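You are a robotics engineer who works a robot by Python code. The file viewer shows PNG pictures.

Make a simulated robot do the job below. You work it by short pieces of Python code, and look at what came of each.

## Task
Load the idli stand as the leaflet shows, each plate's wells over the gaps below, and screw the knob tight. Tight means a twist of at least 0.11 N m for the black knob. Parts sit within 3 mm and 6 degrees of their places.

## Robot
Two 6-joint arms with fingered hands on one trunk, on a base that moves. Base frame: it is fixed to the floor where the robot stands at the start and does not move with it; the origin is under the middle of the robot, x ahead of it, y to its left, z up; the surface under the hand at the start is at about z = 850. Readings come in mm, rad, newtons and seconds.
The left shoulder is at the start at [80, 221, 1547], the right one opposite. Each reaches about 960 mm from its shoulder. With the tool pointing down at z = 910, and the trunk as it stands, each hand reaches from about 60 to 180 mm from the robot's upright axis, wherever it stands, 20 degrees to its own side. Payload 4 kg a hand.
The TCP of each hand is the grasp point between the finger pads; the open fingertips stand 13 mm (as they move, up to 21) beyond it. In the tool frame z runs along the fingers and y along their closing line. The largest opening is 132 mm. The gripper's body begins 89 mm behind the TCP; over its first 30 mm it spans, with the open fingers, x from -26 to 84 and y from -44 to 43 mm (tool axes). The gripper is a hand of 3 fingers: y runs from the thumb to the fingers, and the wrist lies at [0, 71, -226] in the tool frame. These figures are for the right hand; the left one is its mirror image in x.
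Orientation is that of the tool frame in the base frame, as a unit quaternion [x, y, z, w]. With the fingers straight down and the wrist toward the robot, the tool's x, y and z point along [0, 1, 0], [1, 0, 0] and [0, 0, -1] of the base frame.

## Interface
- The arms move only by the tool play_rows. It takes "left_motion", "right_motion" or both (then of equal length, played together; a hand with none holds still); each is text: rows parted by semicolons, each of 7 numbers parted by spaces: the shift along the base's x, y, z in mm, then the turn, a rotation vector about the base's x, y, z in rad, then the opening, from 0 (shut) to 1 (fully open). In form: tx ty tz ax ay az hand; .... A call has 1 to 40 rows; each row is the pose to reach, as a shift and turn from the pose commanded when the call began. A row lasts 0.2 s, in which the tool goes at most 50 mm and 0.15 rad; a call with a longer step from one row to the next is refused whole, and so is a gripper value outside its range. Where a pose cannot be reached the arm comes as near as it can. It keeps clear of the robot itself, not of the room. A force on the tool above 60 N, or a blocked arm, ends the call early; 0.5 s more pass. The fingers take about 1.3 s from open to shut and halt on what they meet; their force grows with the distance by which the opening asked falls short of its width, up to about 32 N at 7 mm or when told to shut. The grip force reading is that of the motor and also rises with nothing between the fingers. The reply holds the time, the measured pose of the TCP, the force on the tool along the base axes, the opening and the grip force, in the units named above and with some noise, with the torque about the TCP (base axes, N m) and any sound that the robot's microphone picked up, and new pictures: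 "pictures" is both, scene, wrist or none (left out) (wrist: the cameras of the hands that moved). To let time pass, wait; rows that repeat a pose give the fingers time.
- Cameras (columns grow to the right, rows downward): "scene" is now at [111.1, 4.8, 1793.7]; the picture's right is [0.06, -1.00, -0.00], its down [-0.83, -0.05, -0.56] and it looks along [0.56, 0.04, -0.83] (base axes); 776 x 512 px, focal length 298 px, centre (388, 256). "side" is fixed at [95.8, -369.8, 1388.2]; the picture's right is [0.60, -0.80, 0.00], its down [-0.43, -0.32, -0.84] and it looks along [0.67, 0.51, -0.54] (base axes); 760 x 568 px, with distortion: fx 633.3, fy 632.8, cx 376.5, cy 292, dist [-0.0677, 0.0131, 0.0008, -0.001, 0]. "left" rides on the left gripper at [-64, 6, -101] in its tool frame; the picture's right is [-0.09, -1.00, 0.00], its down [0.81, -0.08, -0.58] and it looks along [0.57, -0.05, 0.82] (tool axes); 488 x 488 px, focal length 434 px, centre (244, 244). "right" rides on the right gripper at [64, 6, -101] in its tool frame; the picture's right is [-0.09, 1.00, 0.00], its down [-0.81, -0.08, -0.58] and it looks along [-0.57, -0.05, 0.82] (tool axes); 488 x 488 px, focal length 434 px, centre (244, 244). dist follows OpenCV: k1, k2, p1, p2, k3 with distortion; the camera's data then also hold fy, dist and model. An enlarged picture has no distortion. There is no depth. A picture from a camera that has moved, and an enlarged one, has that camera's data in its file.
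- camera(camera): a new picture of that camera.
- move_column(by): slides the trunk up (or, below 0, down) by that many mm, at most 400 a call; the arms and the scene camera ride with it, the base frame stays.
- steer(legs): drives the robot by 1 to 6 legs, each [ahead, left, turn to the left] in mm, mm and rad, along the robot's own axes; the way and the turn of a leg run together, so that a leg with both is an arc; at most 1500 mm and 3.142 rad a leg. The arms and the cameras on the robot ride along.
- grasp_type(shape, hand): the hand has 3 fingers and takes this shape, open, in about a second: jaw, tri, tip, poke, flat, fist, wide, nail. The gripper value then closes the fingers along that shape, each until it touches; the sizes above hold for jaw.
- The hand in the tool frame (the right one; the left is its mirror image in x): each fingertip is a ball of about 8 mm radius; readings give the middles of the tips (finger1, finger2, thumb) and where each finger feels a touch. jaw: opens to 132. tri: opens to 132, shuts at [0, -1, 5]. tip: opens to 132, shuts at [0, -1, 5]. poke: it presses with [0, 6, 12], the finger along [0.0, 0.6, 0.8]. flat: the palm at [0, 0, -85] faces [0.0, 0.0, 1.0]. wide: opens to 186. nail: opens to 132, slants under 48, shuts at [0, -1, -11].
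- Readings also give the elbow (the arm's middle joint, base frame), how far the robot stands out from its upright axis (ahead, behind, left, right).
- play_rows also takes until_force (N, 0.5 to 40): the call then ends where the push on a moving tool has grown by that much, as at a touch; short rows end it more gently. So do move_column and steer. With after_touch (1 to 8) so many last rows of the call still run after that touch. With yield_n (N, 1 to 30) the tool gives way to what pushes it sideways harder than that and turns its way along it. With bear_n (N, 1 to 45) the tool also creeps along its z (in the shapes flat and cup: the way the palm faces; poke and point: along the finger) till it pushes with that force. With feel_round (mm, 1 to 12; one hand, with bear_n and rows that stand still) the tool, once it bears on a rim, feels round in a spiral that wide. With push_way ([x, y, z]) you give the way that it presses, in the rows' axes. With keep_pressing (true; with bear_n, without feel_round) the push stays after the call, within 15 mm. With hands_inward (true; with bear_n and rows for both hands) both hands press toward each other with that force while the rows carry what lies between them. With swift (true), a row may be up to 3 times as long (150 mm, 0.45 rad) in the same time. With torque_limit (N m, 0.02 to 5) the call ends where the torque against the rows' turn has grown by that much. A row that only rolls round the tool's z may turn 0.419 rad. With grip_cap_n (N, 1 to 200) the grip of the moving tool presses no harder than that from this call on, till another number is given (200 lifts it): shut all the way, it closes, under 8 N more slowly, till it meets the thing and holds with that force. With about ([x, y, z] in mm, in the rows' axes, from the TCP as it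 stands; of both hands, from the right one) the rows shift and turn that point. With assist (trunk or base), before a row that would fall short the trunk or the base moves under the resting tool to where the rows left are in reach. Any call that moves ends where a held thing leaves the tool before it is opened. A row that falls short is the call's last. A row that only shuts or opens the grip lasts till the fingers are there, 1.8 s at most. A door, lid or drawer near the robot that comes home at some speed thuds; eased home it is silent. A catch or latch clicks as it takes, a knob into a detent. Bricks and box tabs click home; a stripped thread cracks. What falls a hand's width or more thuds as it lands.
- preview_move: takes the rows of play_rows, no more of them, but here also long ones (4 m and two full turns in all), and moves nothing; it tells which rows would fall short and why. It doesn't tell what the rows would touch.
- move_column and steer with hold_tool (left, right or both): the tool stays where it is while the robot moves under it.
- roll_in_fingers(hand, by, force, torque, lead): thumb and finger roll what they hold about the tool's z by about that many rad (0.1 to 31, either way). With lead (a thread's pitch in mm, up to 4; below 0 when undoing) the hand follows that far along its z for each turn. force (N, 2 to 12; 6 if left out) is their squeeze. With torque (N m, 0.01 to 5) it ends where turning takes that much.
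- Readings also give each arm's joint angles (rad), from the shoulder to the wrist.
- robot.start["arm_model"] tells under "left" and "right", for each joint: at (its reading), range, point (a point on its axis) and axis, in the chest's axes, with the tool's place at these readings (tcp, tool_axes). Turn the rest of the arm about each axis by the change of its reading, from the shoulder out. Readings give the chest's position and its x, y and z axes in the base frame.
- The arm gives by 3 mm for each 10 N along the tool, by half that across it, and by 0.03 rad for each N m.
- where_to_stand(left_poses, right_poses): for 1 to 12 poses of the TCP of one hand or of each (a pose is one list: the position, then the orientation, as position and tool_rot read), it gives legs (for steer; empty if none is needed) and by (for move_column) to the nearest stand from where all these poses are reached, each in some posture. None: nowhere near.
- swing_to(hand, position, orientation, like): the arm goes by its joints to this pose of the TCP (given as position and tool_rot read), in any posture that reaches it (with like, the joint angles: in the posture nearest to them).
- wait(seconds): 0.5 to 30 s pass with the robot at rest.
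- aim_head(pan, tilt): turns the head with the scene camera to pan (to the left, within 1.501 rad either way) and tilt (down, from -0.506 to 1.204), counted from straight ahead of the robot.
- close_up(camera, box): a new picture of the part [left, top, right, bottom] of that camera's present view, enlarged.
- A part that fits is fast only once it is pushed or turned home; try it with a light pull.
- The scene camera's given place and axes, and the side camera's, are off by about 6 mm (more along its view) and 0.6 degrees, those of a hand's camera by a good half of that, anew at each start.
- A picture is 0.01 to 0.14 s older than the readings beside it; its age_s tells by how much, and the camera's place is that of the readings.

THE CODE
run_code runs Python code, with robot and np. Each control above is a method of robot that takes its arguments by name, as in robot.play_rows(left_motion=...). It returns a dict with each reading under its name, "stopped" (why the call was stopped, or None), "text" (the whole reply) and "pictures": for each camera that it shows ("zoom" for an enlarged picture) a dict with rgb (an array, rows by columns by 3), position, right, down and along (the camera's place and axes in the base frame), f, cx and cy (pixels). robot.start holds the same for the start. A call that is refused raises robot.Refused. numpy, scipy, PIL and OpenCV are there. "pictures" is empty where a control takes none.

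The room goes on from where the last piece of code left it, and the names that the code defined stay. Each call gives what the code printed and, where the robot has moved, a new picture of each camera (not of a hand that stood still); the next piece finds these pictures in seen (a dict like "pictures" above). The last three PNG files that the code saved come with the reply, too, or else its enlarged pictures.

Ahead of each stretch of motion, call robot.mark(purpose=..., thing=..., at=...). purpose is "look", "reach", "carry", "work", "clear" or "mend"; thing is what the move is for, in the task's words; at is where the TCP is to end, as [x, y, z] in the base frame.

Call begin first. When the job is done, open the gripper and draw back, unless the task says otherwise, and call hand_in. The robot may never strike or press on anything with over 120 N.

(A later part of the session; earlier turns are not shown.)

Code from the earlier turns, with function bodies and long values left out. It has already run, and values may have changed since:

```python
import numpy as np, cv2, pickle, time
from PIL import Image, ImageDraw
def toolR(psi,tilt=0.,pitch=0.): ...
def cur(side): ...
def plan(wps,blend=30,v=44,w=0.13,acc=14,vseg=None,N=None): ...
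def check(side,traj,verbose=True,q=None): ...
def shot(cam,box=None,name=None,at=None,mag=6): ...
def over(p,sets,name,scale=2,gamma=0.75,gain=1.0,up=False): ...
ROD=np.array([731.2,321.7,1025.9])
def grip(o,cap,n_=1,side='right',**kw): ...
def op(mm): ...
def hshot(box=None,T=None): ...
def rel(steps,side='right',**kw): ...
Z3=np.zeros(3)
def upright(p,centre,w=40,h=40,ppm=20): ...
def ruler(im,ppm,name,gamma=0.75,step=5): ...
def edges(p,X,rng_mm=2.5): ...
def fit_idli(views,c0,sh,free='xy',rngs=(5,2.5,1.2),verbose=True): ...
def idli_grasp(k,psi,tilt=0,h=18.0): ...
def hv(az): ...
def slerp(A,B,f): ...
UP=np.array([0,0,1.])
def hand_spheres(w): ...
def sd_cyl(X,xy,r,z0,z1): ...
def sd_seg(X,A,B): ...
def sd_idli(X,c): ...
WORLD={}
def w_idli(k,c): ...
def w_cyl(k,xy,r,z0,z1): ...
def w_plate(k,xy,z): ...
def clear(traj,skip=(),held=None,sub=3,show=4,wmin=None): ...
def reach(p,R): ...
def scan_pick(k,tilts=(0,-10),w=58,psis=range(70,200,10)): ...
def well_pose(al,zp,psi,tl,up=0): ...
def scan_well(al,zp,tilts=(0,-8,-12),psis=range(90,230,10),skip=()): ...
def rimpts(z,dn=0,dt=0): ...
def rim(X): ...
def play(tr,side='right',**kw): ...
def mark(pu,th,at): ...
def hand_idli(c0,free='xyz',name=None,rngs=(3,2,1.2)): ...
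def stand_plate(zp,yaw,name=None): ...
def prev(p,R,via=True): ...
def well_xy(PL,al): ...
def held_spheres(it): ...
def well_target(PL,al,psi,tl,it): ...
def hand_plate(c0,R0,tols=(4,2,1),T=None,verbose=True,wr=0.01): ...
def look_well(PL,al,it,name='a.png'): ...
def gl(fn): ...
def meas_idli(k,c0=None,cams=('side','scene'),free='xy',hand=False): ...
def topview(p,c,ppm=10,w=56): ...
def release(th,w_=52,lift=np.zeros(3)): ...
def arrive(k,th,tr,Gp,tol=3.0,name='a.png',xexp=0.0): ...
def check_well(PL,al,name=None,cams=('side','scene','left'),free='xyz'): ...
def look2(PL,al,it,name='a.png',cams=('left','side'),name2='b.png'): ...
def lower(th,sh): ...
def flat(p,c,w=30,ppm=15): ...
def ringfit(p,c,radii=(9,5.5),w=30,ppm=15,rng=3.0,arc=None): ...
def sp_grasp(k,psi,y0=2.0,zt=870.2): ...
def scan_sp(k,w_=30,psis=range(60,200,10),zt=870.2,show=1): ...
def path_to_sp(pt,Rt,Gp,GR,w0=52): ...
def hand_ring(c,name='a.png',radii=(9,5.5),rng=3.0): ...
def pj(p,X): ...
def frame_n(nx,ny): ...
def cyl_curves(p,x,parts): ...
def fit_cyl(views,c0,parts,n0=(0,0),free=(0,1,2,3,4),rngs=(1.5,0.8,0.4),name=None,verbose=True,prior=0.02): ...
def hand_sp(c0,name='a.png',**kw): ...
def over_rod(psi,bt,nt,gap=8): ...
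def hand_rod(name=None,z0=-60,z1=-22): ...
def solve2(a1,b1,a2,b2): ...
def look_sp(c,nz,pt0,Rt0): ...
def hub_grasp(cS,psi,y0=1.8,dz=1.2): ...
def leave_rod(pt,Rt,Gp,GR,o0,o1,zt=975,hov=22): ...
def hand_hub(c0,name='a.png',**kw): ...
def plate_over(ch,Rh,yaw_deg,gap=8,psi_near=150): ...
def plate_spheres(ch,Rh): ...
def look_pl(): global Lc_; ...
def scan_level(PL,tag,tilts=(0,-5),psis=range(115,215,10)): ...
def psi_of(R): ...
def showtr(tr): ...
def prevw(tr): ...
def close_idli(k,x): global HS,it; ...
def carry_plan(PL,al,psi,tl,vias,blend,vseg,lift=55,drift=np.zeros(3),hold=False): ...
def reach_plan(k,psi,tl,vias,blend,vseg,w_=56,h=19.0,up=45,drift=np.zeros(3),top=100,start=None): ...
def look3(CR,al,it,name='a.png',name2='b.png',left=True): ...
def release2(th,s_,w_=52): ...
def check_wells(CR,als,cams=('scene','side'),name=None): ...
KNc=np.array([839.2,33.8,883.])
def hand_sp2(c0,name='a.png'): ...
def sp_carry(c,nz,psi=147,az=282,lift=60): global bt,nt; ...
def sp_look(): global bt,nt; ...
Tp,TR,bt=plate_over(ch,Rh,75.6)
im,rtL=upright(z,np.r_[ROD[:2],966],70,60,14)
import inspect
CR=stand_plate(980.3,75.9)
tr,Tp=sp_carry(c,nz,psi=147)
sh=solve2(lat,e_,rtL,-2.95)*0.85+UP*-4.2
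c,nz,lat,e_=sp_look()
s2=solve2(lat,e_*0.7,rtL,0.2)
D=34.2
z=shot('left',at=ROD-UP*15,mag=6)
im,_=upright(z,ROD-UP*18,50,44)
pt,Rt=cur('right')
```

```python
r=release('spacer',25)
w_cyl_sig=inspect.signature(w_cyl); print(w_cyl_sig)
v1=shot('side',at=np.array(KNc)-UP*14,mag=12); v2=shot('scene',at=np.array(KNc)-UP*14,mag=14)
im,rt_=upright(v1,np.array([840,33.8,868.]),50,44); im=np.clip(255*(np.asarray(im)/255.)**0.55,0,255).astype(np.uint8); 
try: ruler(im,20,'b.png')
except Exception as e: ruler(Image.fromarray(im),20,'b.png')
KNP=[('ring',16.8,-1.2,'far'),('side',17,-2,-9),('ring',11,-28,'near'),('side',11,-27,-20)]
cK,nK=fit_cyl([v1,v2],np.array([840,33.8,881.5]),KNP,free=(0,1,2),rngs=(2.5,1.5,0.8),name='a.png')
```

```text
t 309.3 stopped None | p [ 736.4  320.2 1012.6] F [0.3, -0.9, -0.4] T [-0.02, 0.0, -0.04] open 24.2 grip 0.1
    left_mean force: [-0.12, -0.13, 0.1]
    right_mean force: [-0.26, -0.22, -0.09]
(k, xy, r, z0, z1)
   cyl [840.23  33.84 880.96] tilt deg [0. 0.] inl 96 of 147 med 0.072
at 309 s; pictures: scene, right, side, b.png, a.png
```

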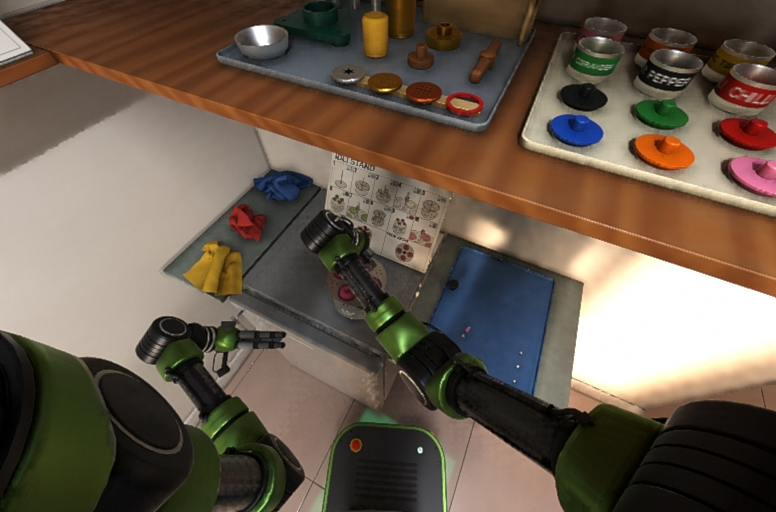

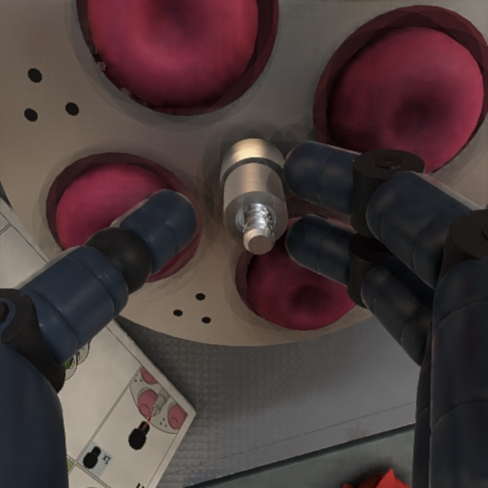

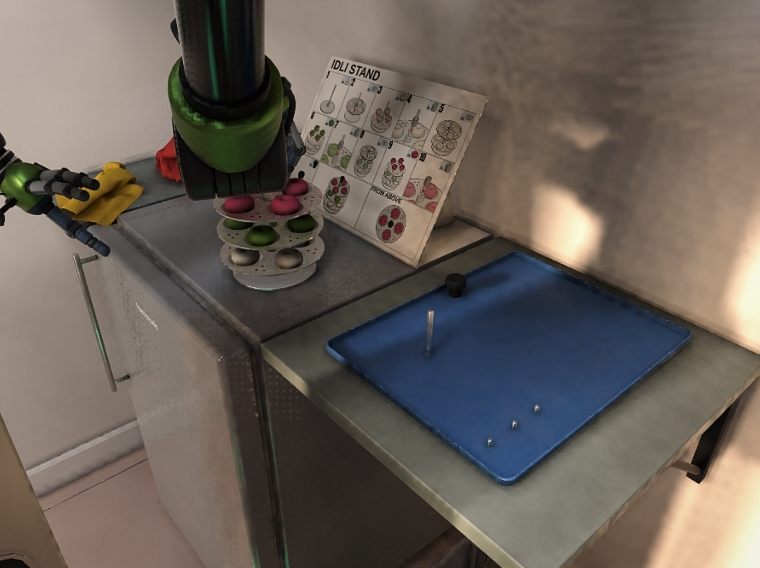

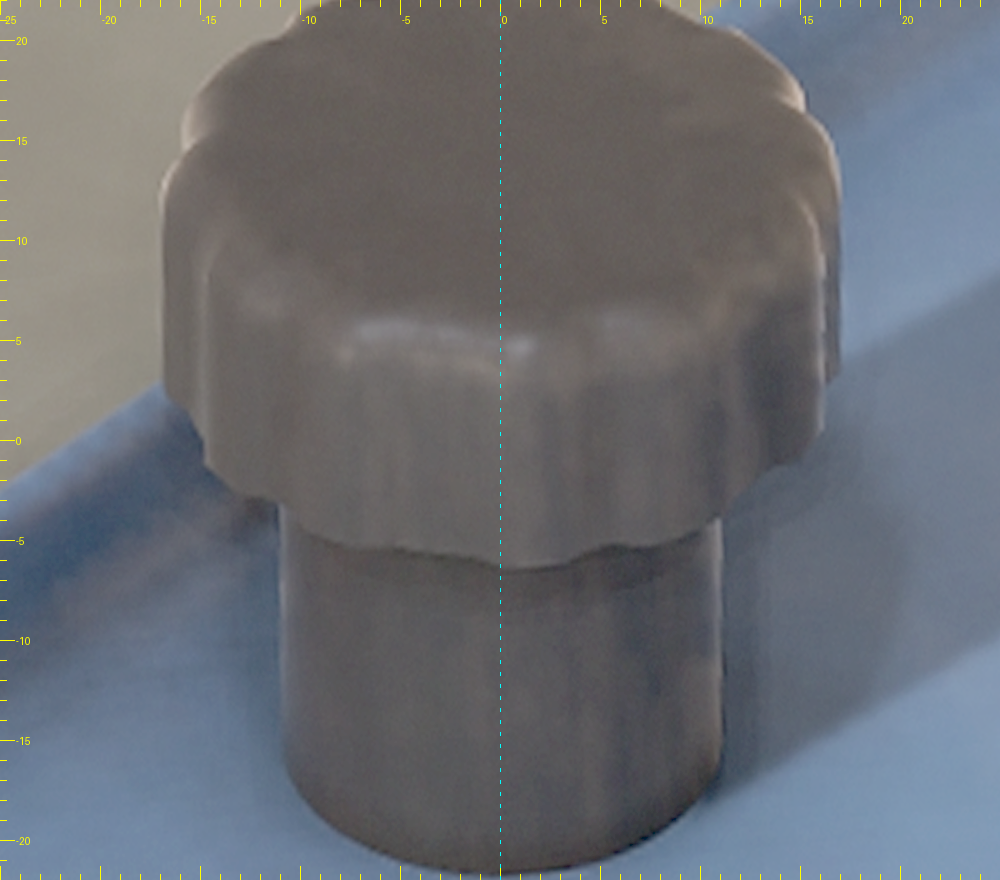

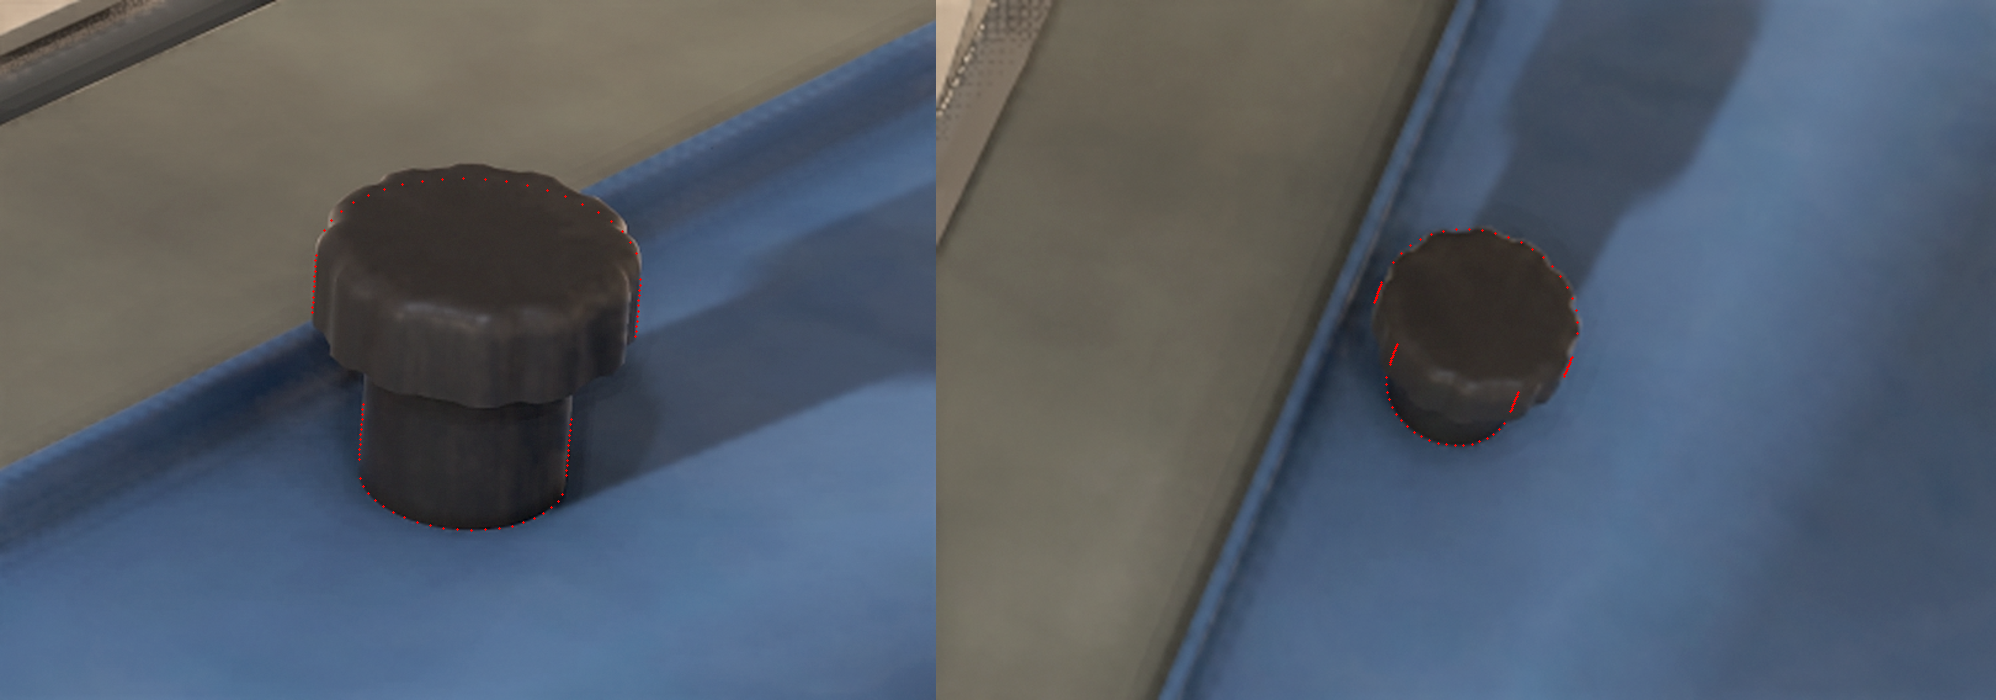

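```python
KNc=np.array([840.2,33.85,883.0])
w_cyl('S3',ROD[:2],9,995.2,1013.2); w_cyl('knob',KNc[:2],17,871,883); w_cyl('knobneck',KNc[:2],11,853,871)
KNP=[('ring',16.4,-2.0,'far'),('side',16.6,-3.5,-11),('ring',16.5,-12,'near'),('ring',11,-30,'near')]
def kn_grasp(psi,zt=882.5,y0=1.9):
    R=toolR(psi); return np.r_[KNc[:2]-(R@np.array([0,y0,0]))[:2],zt],R
for ps in (150,160,165,170,175):
    p,R=kn_grasp(ps); print(ps,[round(reach(p+UP*dz,R)[0],2) for dz in (0,60)],end=' '); clear([(p+UP*30,R,op(50)),(p,R,op(50))],skip=('floor',),show=3)
for ps in (125,130,140,150,160,170,180,190,200,210):
    R=toolR(ps); print(ps,[round(reach(np.r_[ROD[:2],zz],R)[0],2) for zz in (1041,1055,1065)],reach(np.r_[ROD[:2],1050],R)[1])
```

```text
150 [np.float64(0.83), np.float64(0.68)]    clear: rim-f2nail 5.5 @1.0; knob-f1tip 8.3 @1.0; knobneck-f1tip 15.3 @1.0
160 [np.float64(0.64), np.float64(0.56)]    clear: rim-f2nail 5.5 @1.0; knob-f1tip 8.3 @1.0; knobneck-f1tip 15.3 @1.0
165 [np.float64(0.54), np.float64(0.46)]    clear: rim-f2nail 6.3 @1.0; knob-f1tip 8.3 @1.0; knobneck-f1tip 15.3 @1.0
170 [np.float64(0.43), np.float64(0.36)]    clear: rim-f2nail 7.8 @1.0; knob-f1tip 8.3 @1.0; knobneck-f1tip 15.3 @1.0
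175 [np.float64(0.32), np.float64(0.26)]    clear: knob-f2tip 8.3 @1.0; rim-f2nail 10.0 @1.0; knobneck-f2tip 15.3 @1.0
125 [np.float64(0.01), -1, -1] [-0.76  0.62  0.    1.27 -0.74 -2.01 -1.54]
130 [np.float64(0.05), np.float64(0.03), np.float64(0.01)] [-0.76  0.6   0.    1.3  -0.75 -1.97 -1.62]
140 [np.float64(0.14), np.float64(0.12), np.float64(0.1)] [-0.77  0.57  0.    1.36 -0.74 -1.88 -1.76]
150 [np.float64(0.24), np.float64(0.21), np.float64(0.19)] [-0.77  0.53  0.    1.42 -0.71 -1.79 -1.9 ]
160 [np.float64(0.33), np.float64(0.3), np.float64(0.28)] [-0.76  0.5   0.    1.47 -0.67 -1.7  -2.05]
170 [np.float64(0.41), np.float64(0.38), np.float64(0.36)] [-0.75  0.47  0.    1.52 -0.61 -1.61 -2.19]
180 [np.float64(0.49), np.float64(0.46), np.float64(0.44)] [-0.74  0.44  0.    1.57 -0.53 -1.54 -2.35]
190 [np.float64(0.51), np.float64(0.49), np.float64(0.48)] [-0.72  0.42  0.    1.6  -0.44 -1.47 -2.51]
200 [np.float64(0.34), np.float64(0.32), np.float64(0.32)] [-0.7   0.4   0.    1.63 -0.33 -1.41 -2.67]
210 [np.float64(0.16), np.float64(0.15), np.float64(0.15)] [-0.68  0.39  0.    1.65 -0.21 -1.37 -2.85]
at 309 s; pictures: none, as the robot has not moved
```

```python
Gp,GR=kn_grasp(160,882.3); pt,Rt=cur('right')
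wps=[(pt,Rt,op(25)),(pt+UP*46,Rt,op(27)),(np.array([775,205,1050.]),toolR(152),op(42)),(Gp+UP*75,GR,op(50)),(Gp+UP*28,GR,op(50)),(Gp,GR,op(50))]
tr=plan(wps,blend=[(14,26),(50,70),(70,35),12],vseg=[24,38,44,30,14],w=0.14)
clear(tr[:8],skip=('floor','P3','P2'),show=5); clear(tr[8:],skip=('floor',),show=4); check('right',tr); showtr(tr)
mark('reach','black knob',Gp); r=play(tr)
def hand_kn(c0,free=(0,1,2),name='a.png',rngs=(3,1.5,0.8),parts=None):
    pt,Rt=cur('right'); z=hshot([150,110,340,300])
    c,nz=fit_cyl([z],c0,parts or KNP,free=free,rngs=rngs,name=name); print('   top in tool',Rt.T@(c-pt),'bottom',Rt.T@(c-30*nz-pt)); return c,nz
c,nz=hand_kn(KNc.copy(),rngs=(4,2,1))
```

```text
clear: S3-f1tip 2.6 @0.0; rod-f1tip 6.8 @0.0; I3b-thnail 12.2 @0.0; P3hub-f1nail 15.1 @0.0; I3a-f1nail 17.9 @0.0
   clear: rim-f2nail 5.3 @7.0; knob-f1tip 8.3 @6.7; knobneck-f1tip 15.2 @7.0; leaflet-thnail 82.7 @0.7
right 16 rows; max err 0.0 min margin 0.20 max dq 0.10 min elbow 1.31 end q [-0.15  0.23  0.    1.38 -0.47 -1.08 -2.36]
[ 736.4   320.2  1021.58] 147 25
[ 736.4   320.2  1042.16] 147 26
[ 738.33  314.44 1054.44] 147 28
[ 745.7   292.46 1056.53] 148 31
[ 757.1   258.42 1053.99] 150 35
[ 769.29  222.89 1048.89] 151 39
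[ 781.88  188.25 1037.97] 153 42
[ 796.18  150.7  1020.67] 155 45
[ 810.44  114.1  1000.95] 156 46
[824.6   77.79 980.99] 158 48
[835.24  50.51 961.78] 159 49
[841.48  34.5  940.98] 160 50
[841.99  33.2  920.47] 160 50
[841.99  33.2  905.12] 160 50
[841.99  33.2  891.14] 160 50
[841.99  33.2  882.3 ] 160 50
right 16 rows; max err 0.0 min margin 0.20 max dq 0.10 min elbow 1.31 end q [-0.15  0.23  0.    1.38 -0.47 -1.08 -2.36]
t 313.3 stopped None | p [841.1  33.8 882.4] F [0.0, -0.2, -0.9] T [-0.01, 0.0, -0.03] open 48.8 grip 0.1
   off [-0.89  0.6   0.1 ] [-1.15  1.64 -3.56]
   cyl [839.3   34.81 885.23] tilt deg [0. 0.] inl 49 of 84 med 0.105
   top in tool [-0.32  2.04 -2.83] bottom [-0.37  2.01 27.17]
at 313 s; pictures: scene, right, side, a.png
```

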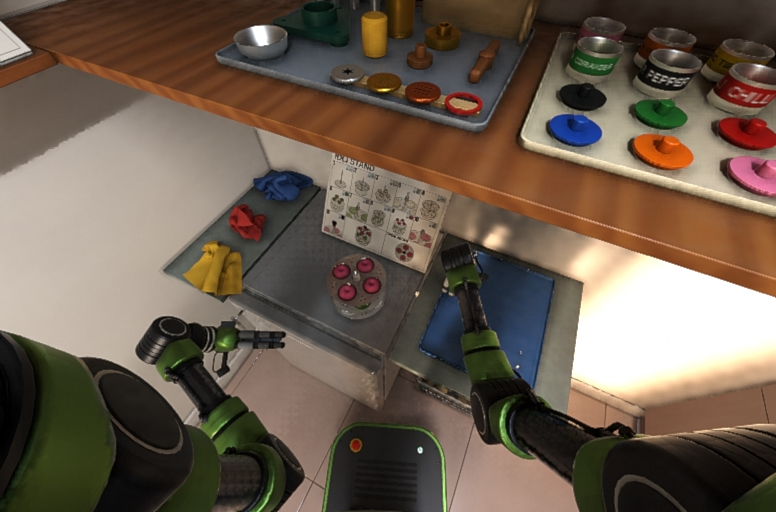

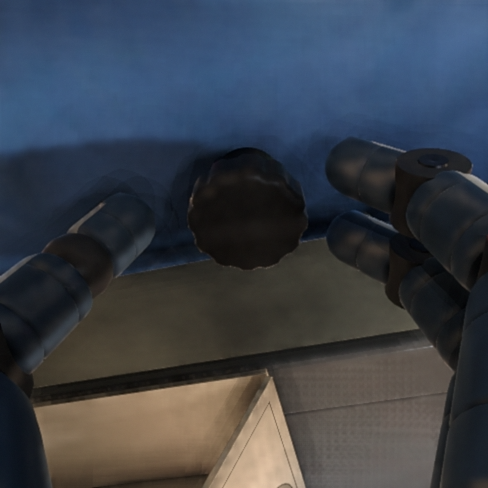

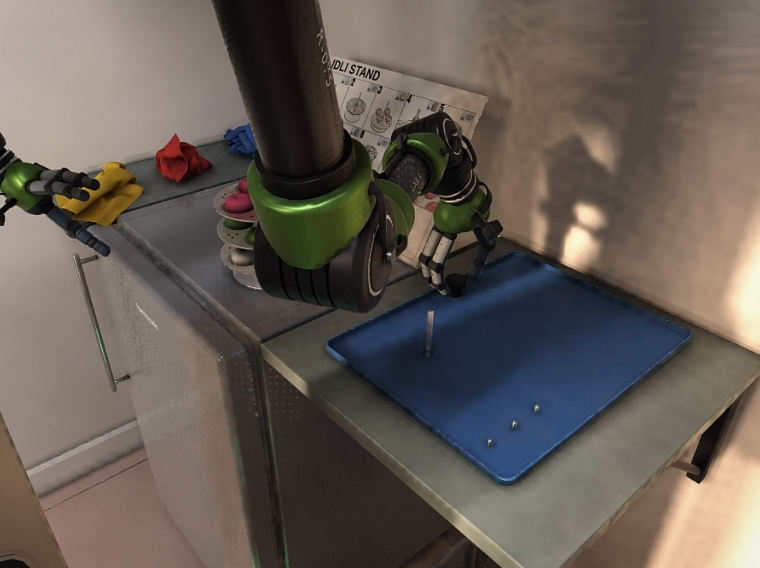

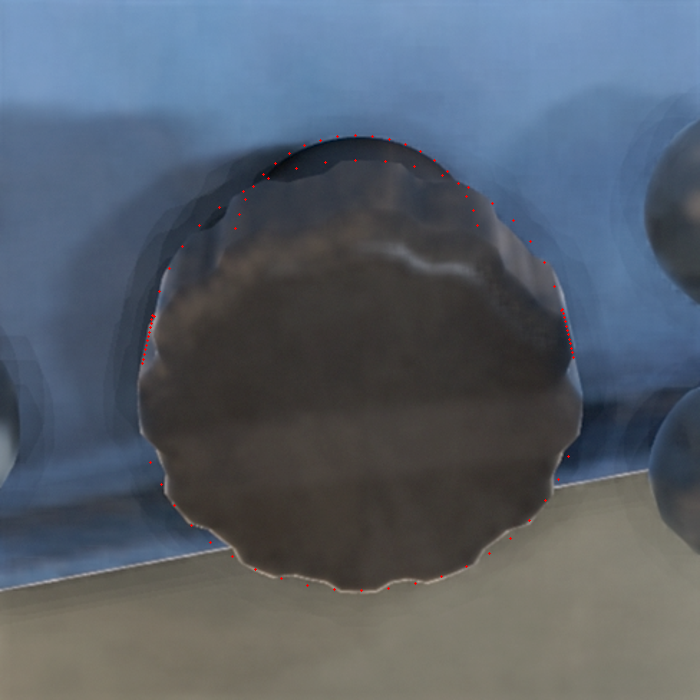

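```python
c2,_=hand_kn(np.r_[c[:2],883.3],free=(0,1),rngs=(3,1.5,0.8))
v1=shot('side',at=np.array(KNc)-UP*5,mag=9)
im,rt_=upright(v1,np.array([840.2,33.85,876.]),100,60); im=np.clip(255*(np.asarray(im)/255.)**0.55,0,255).astype(np.uint8)
pt,Rt=cur('right'); tips=np.array(r['right_fingertips']); W=pt+tips@Rt.T; print(W)
over(v1,[W,np.array([KNc+[17*np.cos(a),17*np.sin(a),dz] for a in np.arange(0,6.28,0.1) for dz in (-2,-12)])],'b.png',1.3)
```

```text
cyl [839.48  35.69 883.3 ] tilt deg [0. 0.] inl 36 of 84 med 0.169
   top in tool [-1.21  2.17 -0.9 ] bottom [-1.26  2.13 29.1 ]
[[807.61  33.43 876.26]
 [813.77  56.85 877.72]
 [873.01  22.37 878.66]]
at 313 s; pictures: a.png, b.png
```

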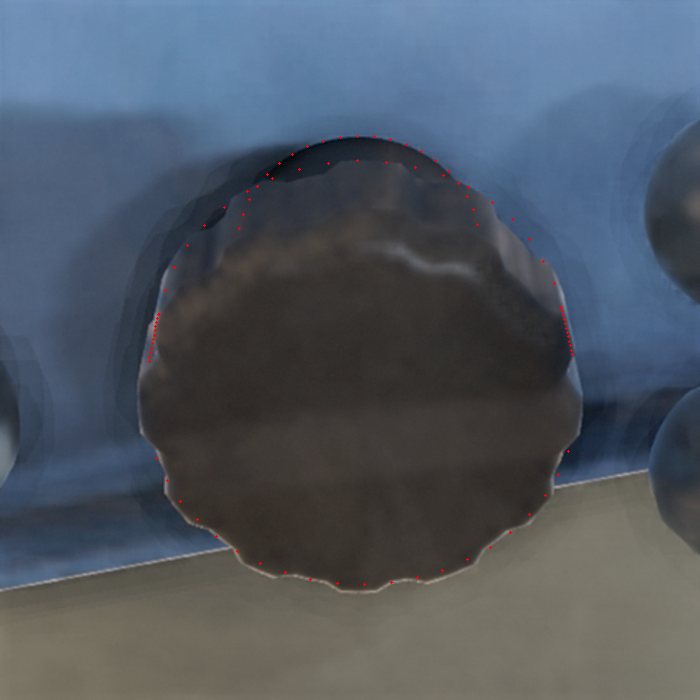

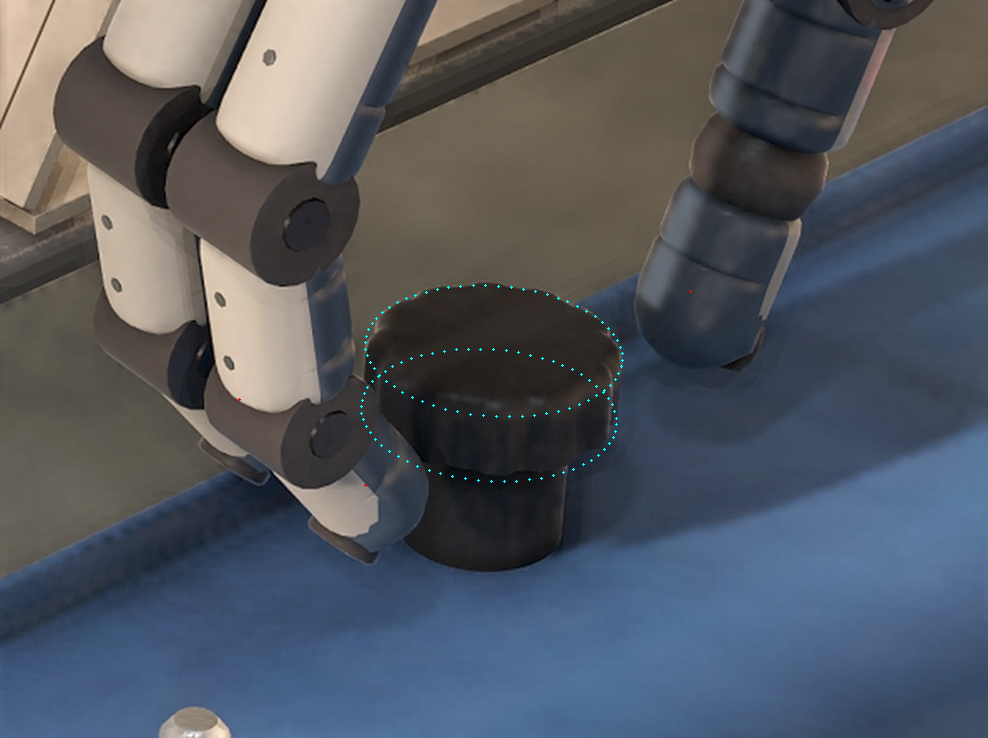

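```python
r=grip(0,6,2)
c,nz=hand_kn(c,free=(0,1,2),rngs=(3,1.5,0.8))
v1=shot('side',at=np.array(KNc)-UP*14,mag=12)
im,rt_=upright(v1,np.array([840.2,33.85,868.]),50,44); im=np.clip(255*(np.asarray(im)/255.)**0.55,0,255).astype(np.uint8); ruler(im,20,'b.png')
```

```text
t 315.2 stopped None | p [841.2  33.8 882.5] F [0.2, -0.2, 0.1] T [-0.01, 0.02, 0.02] open 25.0 grip 5.4
    left_mean force: [0.02, -0.05, -0.05]
    right_mean force: [0.13, -0.04, -0.01]
    right_touch: [[8.9, 15.0, 5.8], [-8.9, 15.9, 6.1], [-0.8, -16.0, 4.9]]
   tips [[12.9, 20.9, 6.1], [-12.3, 21.4, 5.0], [-0.2, -21.8, 3.8]]
   cyl [839.9   35.15 885.32] tilt deg [0. 0.] inl 36 of 84 med 0.147
   top in tool [-0.81  1.69 -2.82] bottom [-0.86  1.66 27.18]
at 315 s; pictures: scene, right, side, a.png, b.png
```

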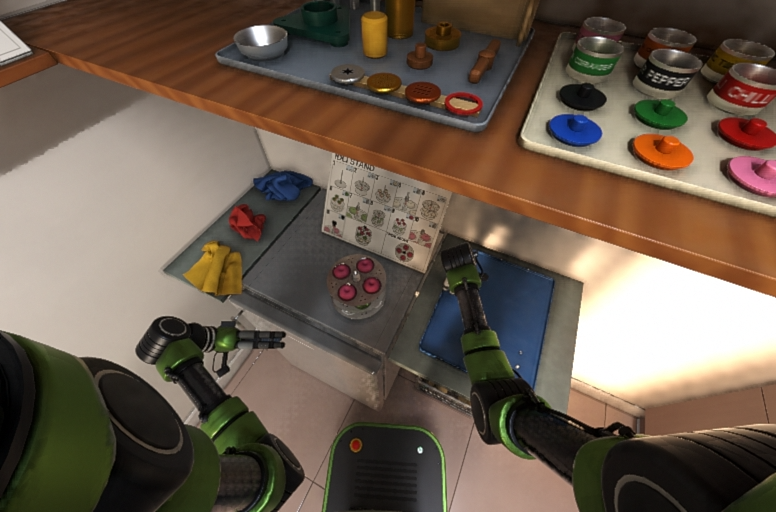

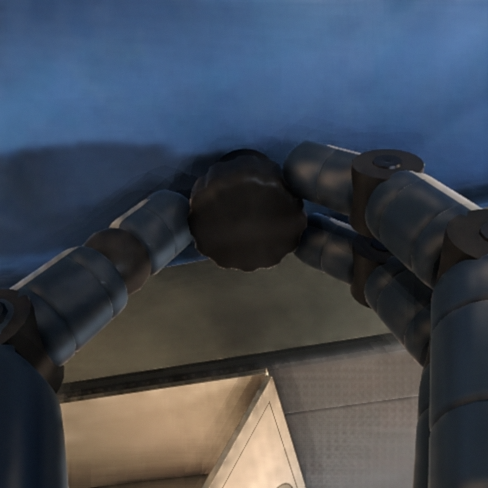

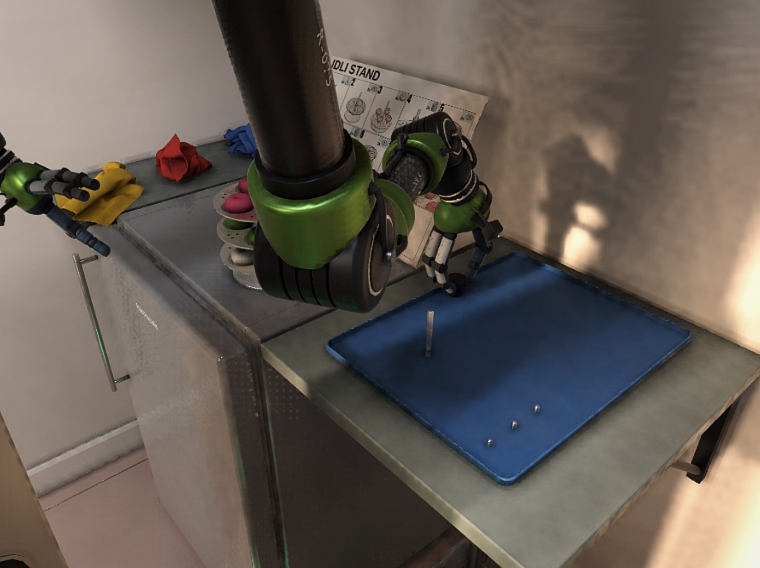

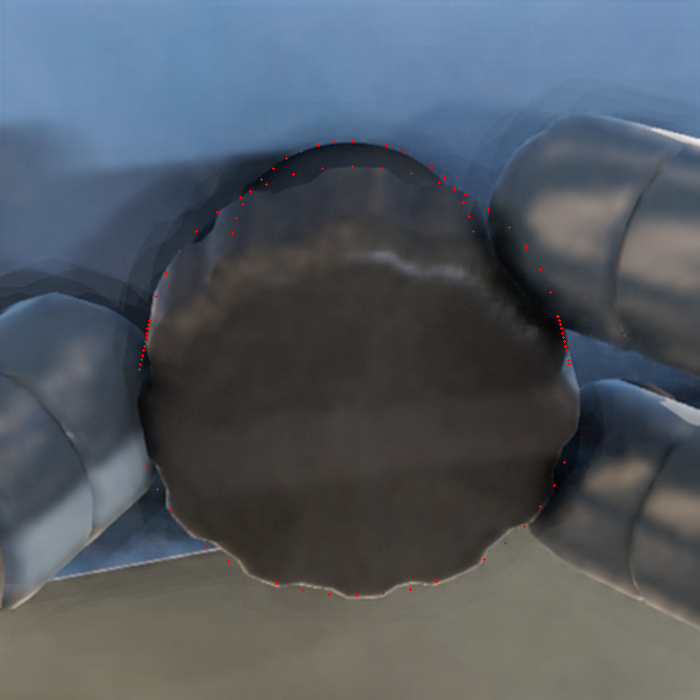

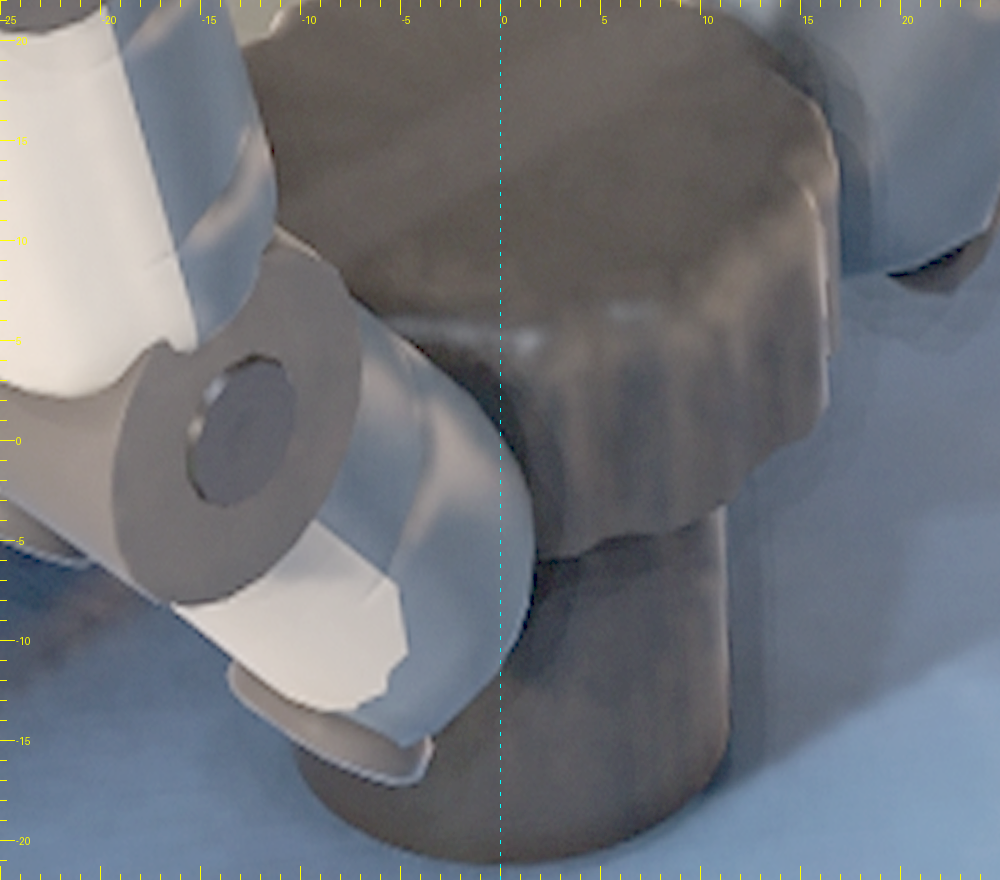

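```python
WORLD.pop('knob',None); WORLD.pop('knobneck',None)
pt,Rt=cur('right'); bt=np.array([-0.6,1.5,29.0]); nt=np.array([0,0,-1.])
Tp,TR=over_rod(176,bt,nt,gap=7); HS=np.array([np.r_[bt+nt*9,11.5],np.r_[bt+nt*24,17]])
az=288
wps=[(pt,Rt,0),(pt+UP*65,Rt,0),(Tp+hv(az)*120+UP*9,TR,0),(Tp+hv(az)*25+UP*9,TR,0),(Tp,TR,0)]
tr=plan(wps,blend=[(30,60),(70,50),14],vseg=[30,44,38,16]); clear(tr[2:],skip=('floor',),held=HS); clear(tr[:3],skip=('floor',),held=HS); check('right',tr); showtr(tr)
mark('carry','black knob',Tp); r=play(tr)
def kn_left(zc=12,name='b.png',W=60,H=56,ppm=None):
    z=shot('left',at=ROD+UP*zc,mag=5); im,rt_=upright(z,ROD+UP*zc,W,H); im=np.clip(255*(np.asarray(im)/255.)**0.65,0,255).astype(np.uint8); ruler(im,20,name); return im
im=kn_left(10)
pt,Rt=cur('right'); c,nz=hand_kn(pt+Rt@np.array([-0.8,1.7,-2.8]),rngs=(2,1.2,0.8))
```

```text
clear: rod-held 4.4 @11.0; S3-held 17.2 @11.0; P3hub-held 35.1 @11.0; I3d-held 45.3 @9.7
   clear: rim-held 9.3 @0.0; leaflet-f2tip 84.6 @0.0; tall-f1 109.0 @0.0; wall-th 158.0 @0.0
right 14 rows; max err 0.0 min margin 0.41 max dq 0.07 min elbow 1.41 end q [-0.74  0.47  0.    1.55 -0.56 -1.58 -2.3 ]
[841.2   33.8  891.24] 160 0
[841.2   33.8  913.49] 160 0
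[838.67  39.92 939.71] 160 0
[831.23  57.95 962.4 ] 162 0
[819.04  87.47 985.77] 165 0
[ 805.25  120.87 1009.58] 168 0
[ 791.46  154.27 1033.39] 171 0
[ 777.65  188.83 1054.25] 174 0
[ 765.35  221.89 1066.87] 175 0
[ 753.55  256.67 1070.9 ] 176 0
[ 744.99  283.03 1070.9 ] 176 0
[ 739.85  298.86 1069.35] 176 0
[ 735.2   313.18 1064.86] 176 0
[ 732.65  321.   1061.9 ] 176 0
right 14 rows; max err 0.0 min margin 0.41 max dq 0.07 min elbow 1.41 end q [-0.74  0.47  0.    1.55 -0.56 -1.58 -2.3 ]
t 318.5 stopped None | p [ 731.5  321.2 1063.3] F [0.2, -0.1, 0.4] T [0.01, 0.0, -0.04] open 25.1 grip 6.2
    right_touch: [[10.0, 15.2, 6.5], [-9.0, 15.4, 6.0], [-1.0, -15.3, 4.5]]
   off [-1.15  0.2   1.4 ] [-0.1  -2.83  3.31]
   cyl [ 730.1   322.86 1064.65] tilt deg [0. 0.] inl 29 of 83 med 0.215
   top in tool [-1.56  1.51 -1.35] bottom [-1.56  1.59 28.65]
at 319 s; pictures: scene, right, side, b.png, a.png
```

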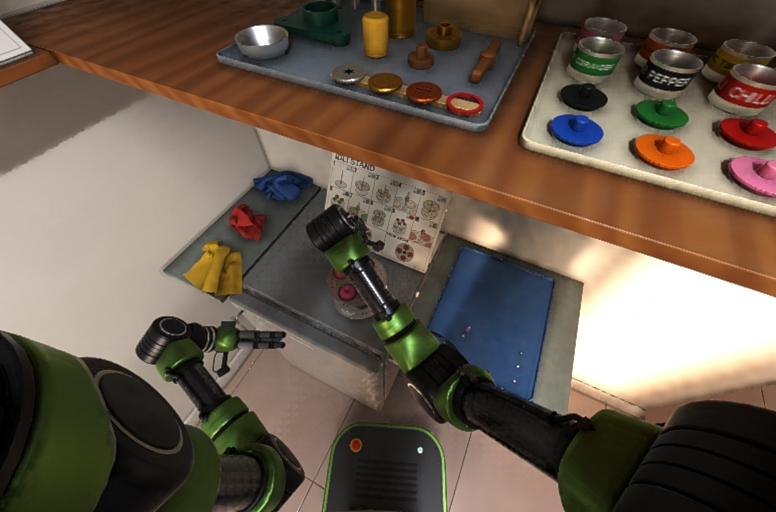

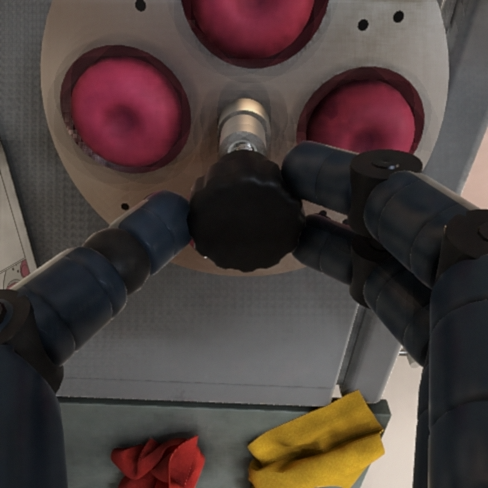

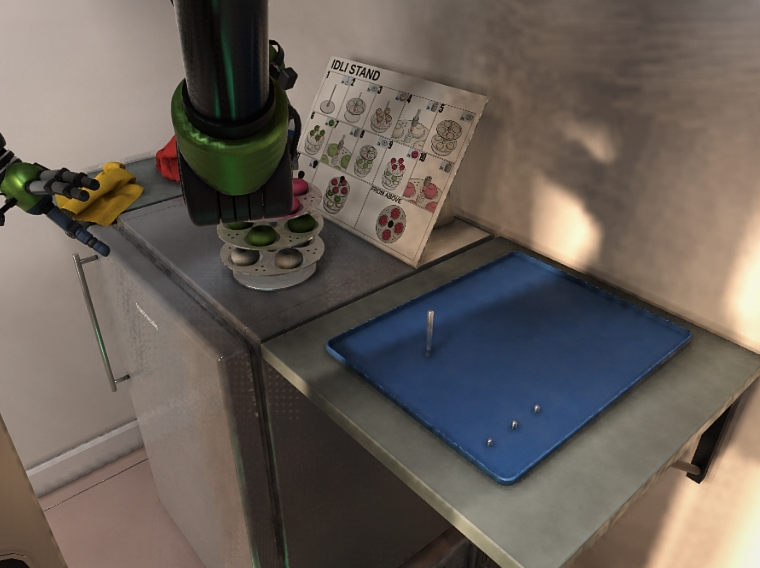

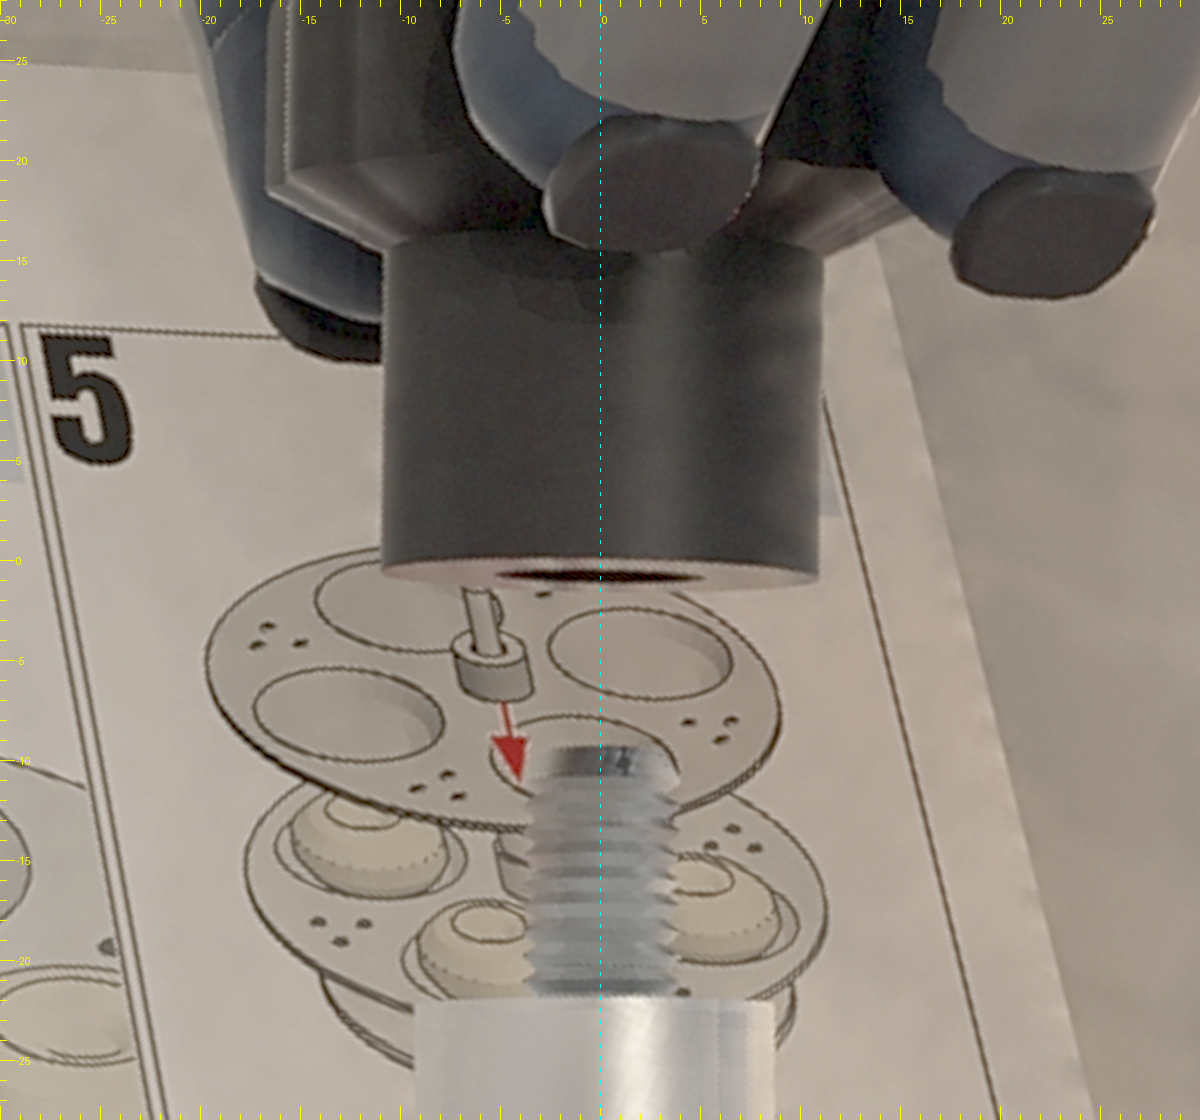

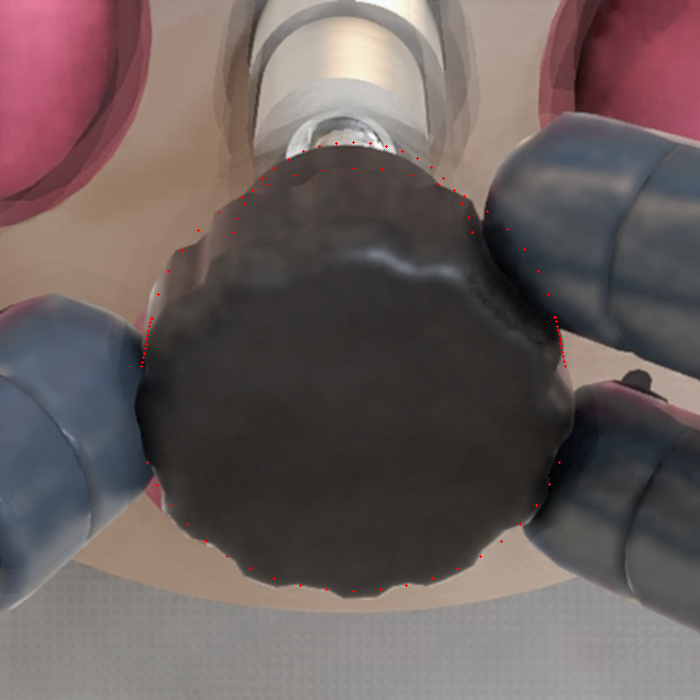

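```python
def kn_lat(name='a.png'):
    pt,Rt=cur('right'); z=hshot([185,80,305,200])
    b0=pt+Rt@np.array([-1.2,1.2,28.6])
    cb,_=fit_cyl([z],b0,[('ring',11,0,'near')],free=(0,1),rngs=(1.5,0.8,0.4),verbose=True,name='c.png',prior=0.05)
    cs,_=fit_cyl([z],np.r_[ROD[:2],1013.2],[('ring',5.6,0,'near'),('ring',9,0,'near'),('ring',9,-18,'near'),('side',9,-2,-17),('ring',11,-18,'near')],free=(0,1),rngs=(2,1,0.5),name=name,prior=0.05)
    ch,Rh=hand_plate(*CR,wr=1.0,tols=(4,2,1))
    v_=ROD-z['position']; v_[2]=0; v_/=np.linalg.norm(v_); lat=np.array([-v_[1],v_[0],0])
    print('lat',lat,'spacer-bottom %.2f plate-bottom %.2f'%((cs-cb)@lat,(ch-cb)@lat),'along',(cs-cb)@v_,(ch-cb)@v_); return lat,(cs-cb)@lat
lat,e_=kn_lat()
```

```text
cyl [ 730.75  322.97 1034.7 ] tilt deg [0. 0.] inl 15 of 18 med 0.033
   cyl [ 731.35  322.99 1013.2 ] tilt deg [0. 0.] inl 85 of 104 med 0.032
plate c [730.81 323.09 980.74] normal(deg) [0.02 0.02] wells at 76.1 n [1, 2, 0, 0, 0] rms 0.01
lat [-0.98  0.18  0.  ] spacer-bottom -0.59 plate-bottom -0.04 along 0.12619247756867277 0.1229021957125848
at 319 s; pictures: c.png, a.png
```

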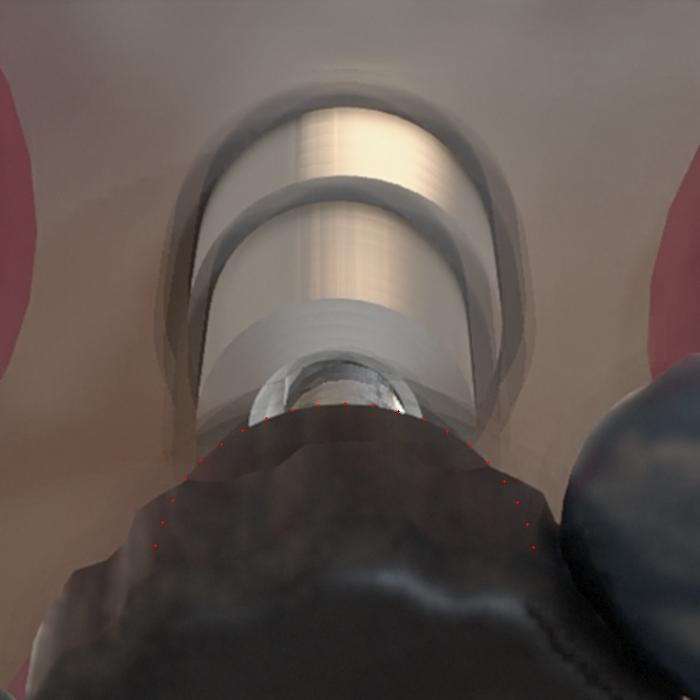

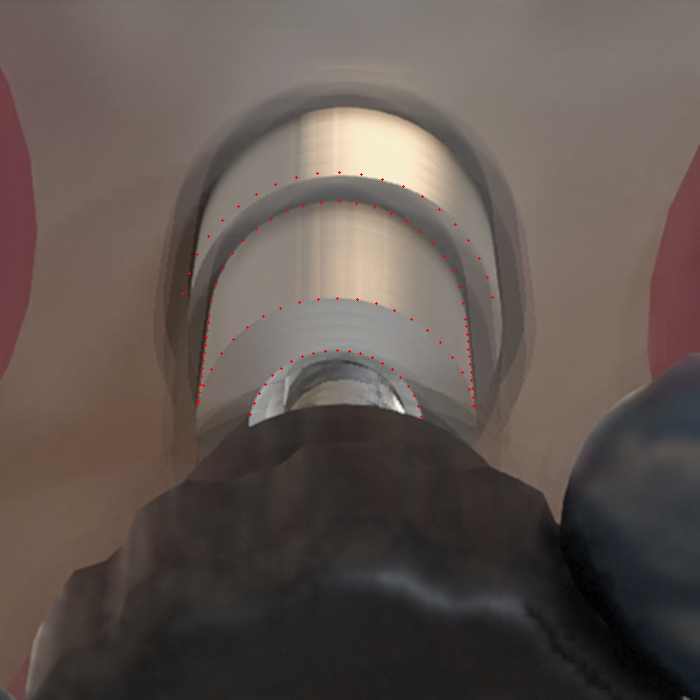

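```python
pt,Rt=cur('right'); mark('carry','black knob',pt+UP*-12)
r=rel([(UP*-d_,Z3,0) for d_ in (3,6,8,10,11.5,13,14.5)],until_force=2.0)
print(r['text'][:400])
im=kn_left(4); lat,e_=kn_lat()
```

```text
t 320.4 stopped None | p [ 732.7  321.7 1047.4] F [-0.5, 0.2, -0.5] T [-0.02, 0.0, -0.02] open 25.1 grip 6.3
    right_touch: [[8.9, 15.4, 5.4], [-9.0, 15.7, 5.9], [-0.5, -14.0, 4.8]]
time_s: 320.4
left_position: [513.5, 464.7, 984.3]
left_tool_rot: [0.821, -0.008, 0.205, 0.532]
left_wrist_force: [0.4, 0.1, -0.9]
left_torque: [-0.01, -0.03, -0.02]
left_opening: 131.8
left_grip_force: 0.0
left_shape: jaw
left_fingertips: [[-11.9, 74.0, 4.7], [12.3, 73.9, 5.6], [0.2, -74.5, 4.9]]
left_joint angles: [0.901, -0.152, 0.0, 1.869, 0.597, -1.845, -2.379]
left_elbow: [252.4, 325.9, 1113
   cyl [ 731.79  323.56 1018.8 ] tilt deg [0. 0.] inl 15 of 16 med 0.034
   cyl [ 731.46  321.87 1013.2 ] tilt deg [0. 0.] inl 32 of 68 med 0.134
plate c [731.45 323.8  980.49] normal(deg) [0.02 0.03] wells at 76.1 n [1, 2, 0, 0, 0] rms 0.01
lat [-0.99  0.16  0.  ] spacer-bottom 0.06 plate-bottom 0.38 along -1.7180671755327923 0.17638152477980767
at 320 s; pictures: scene, right, side, b.png, c.png, a.png
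```

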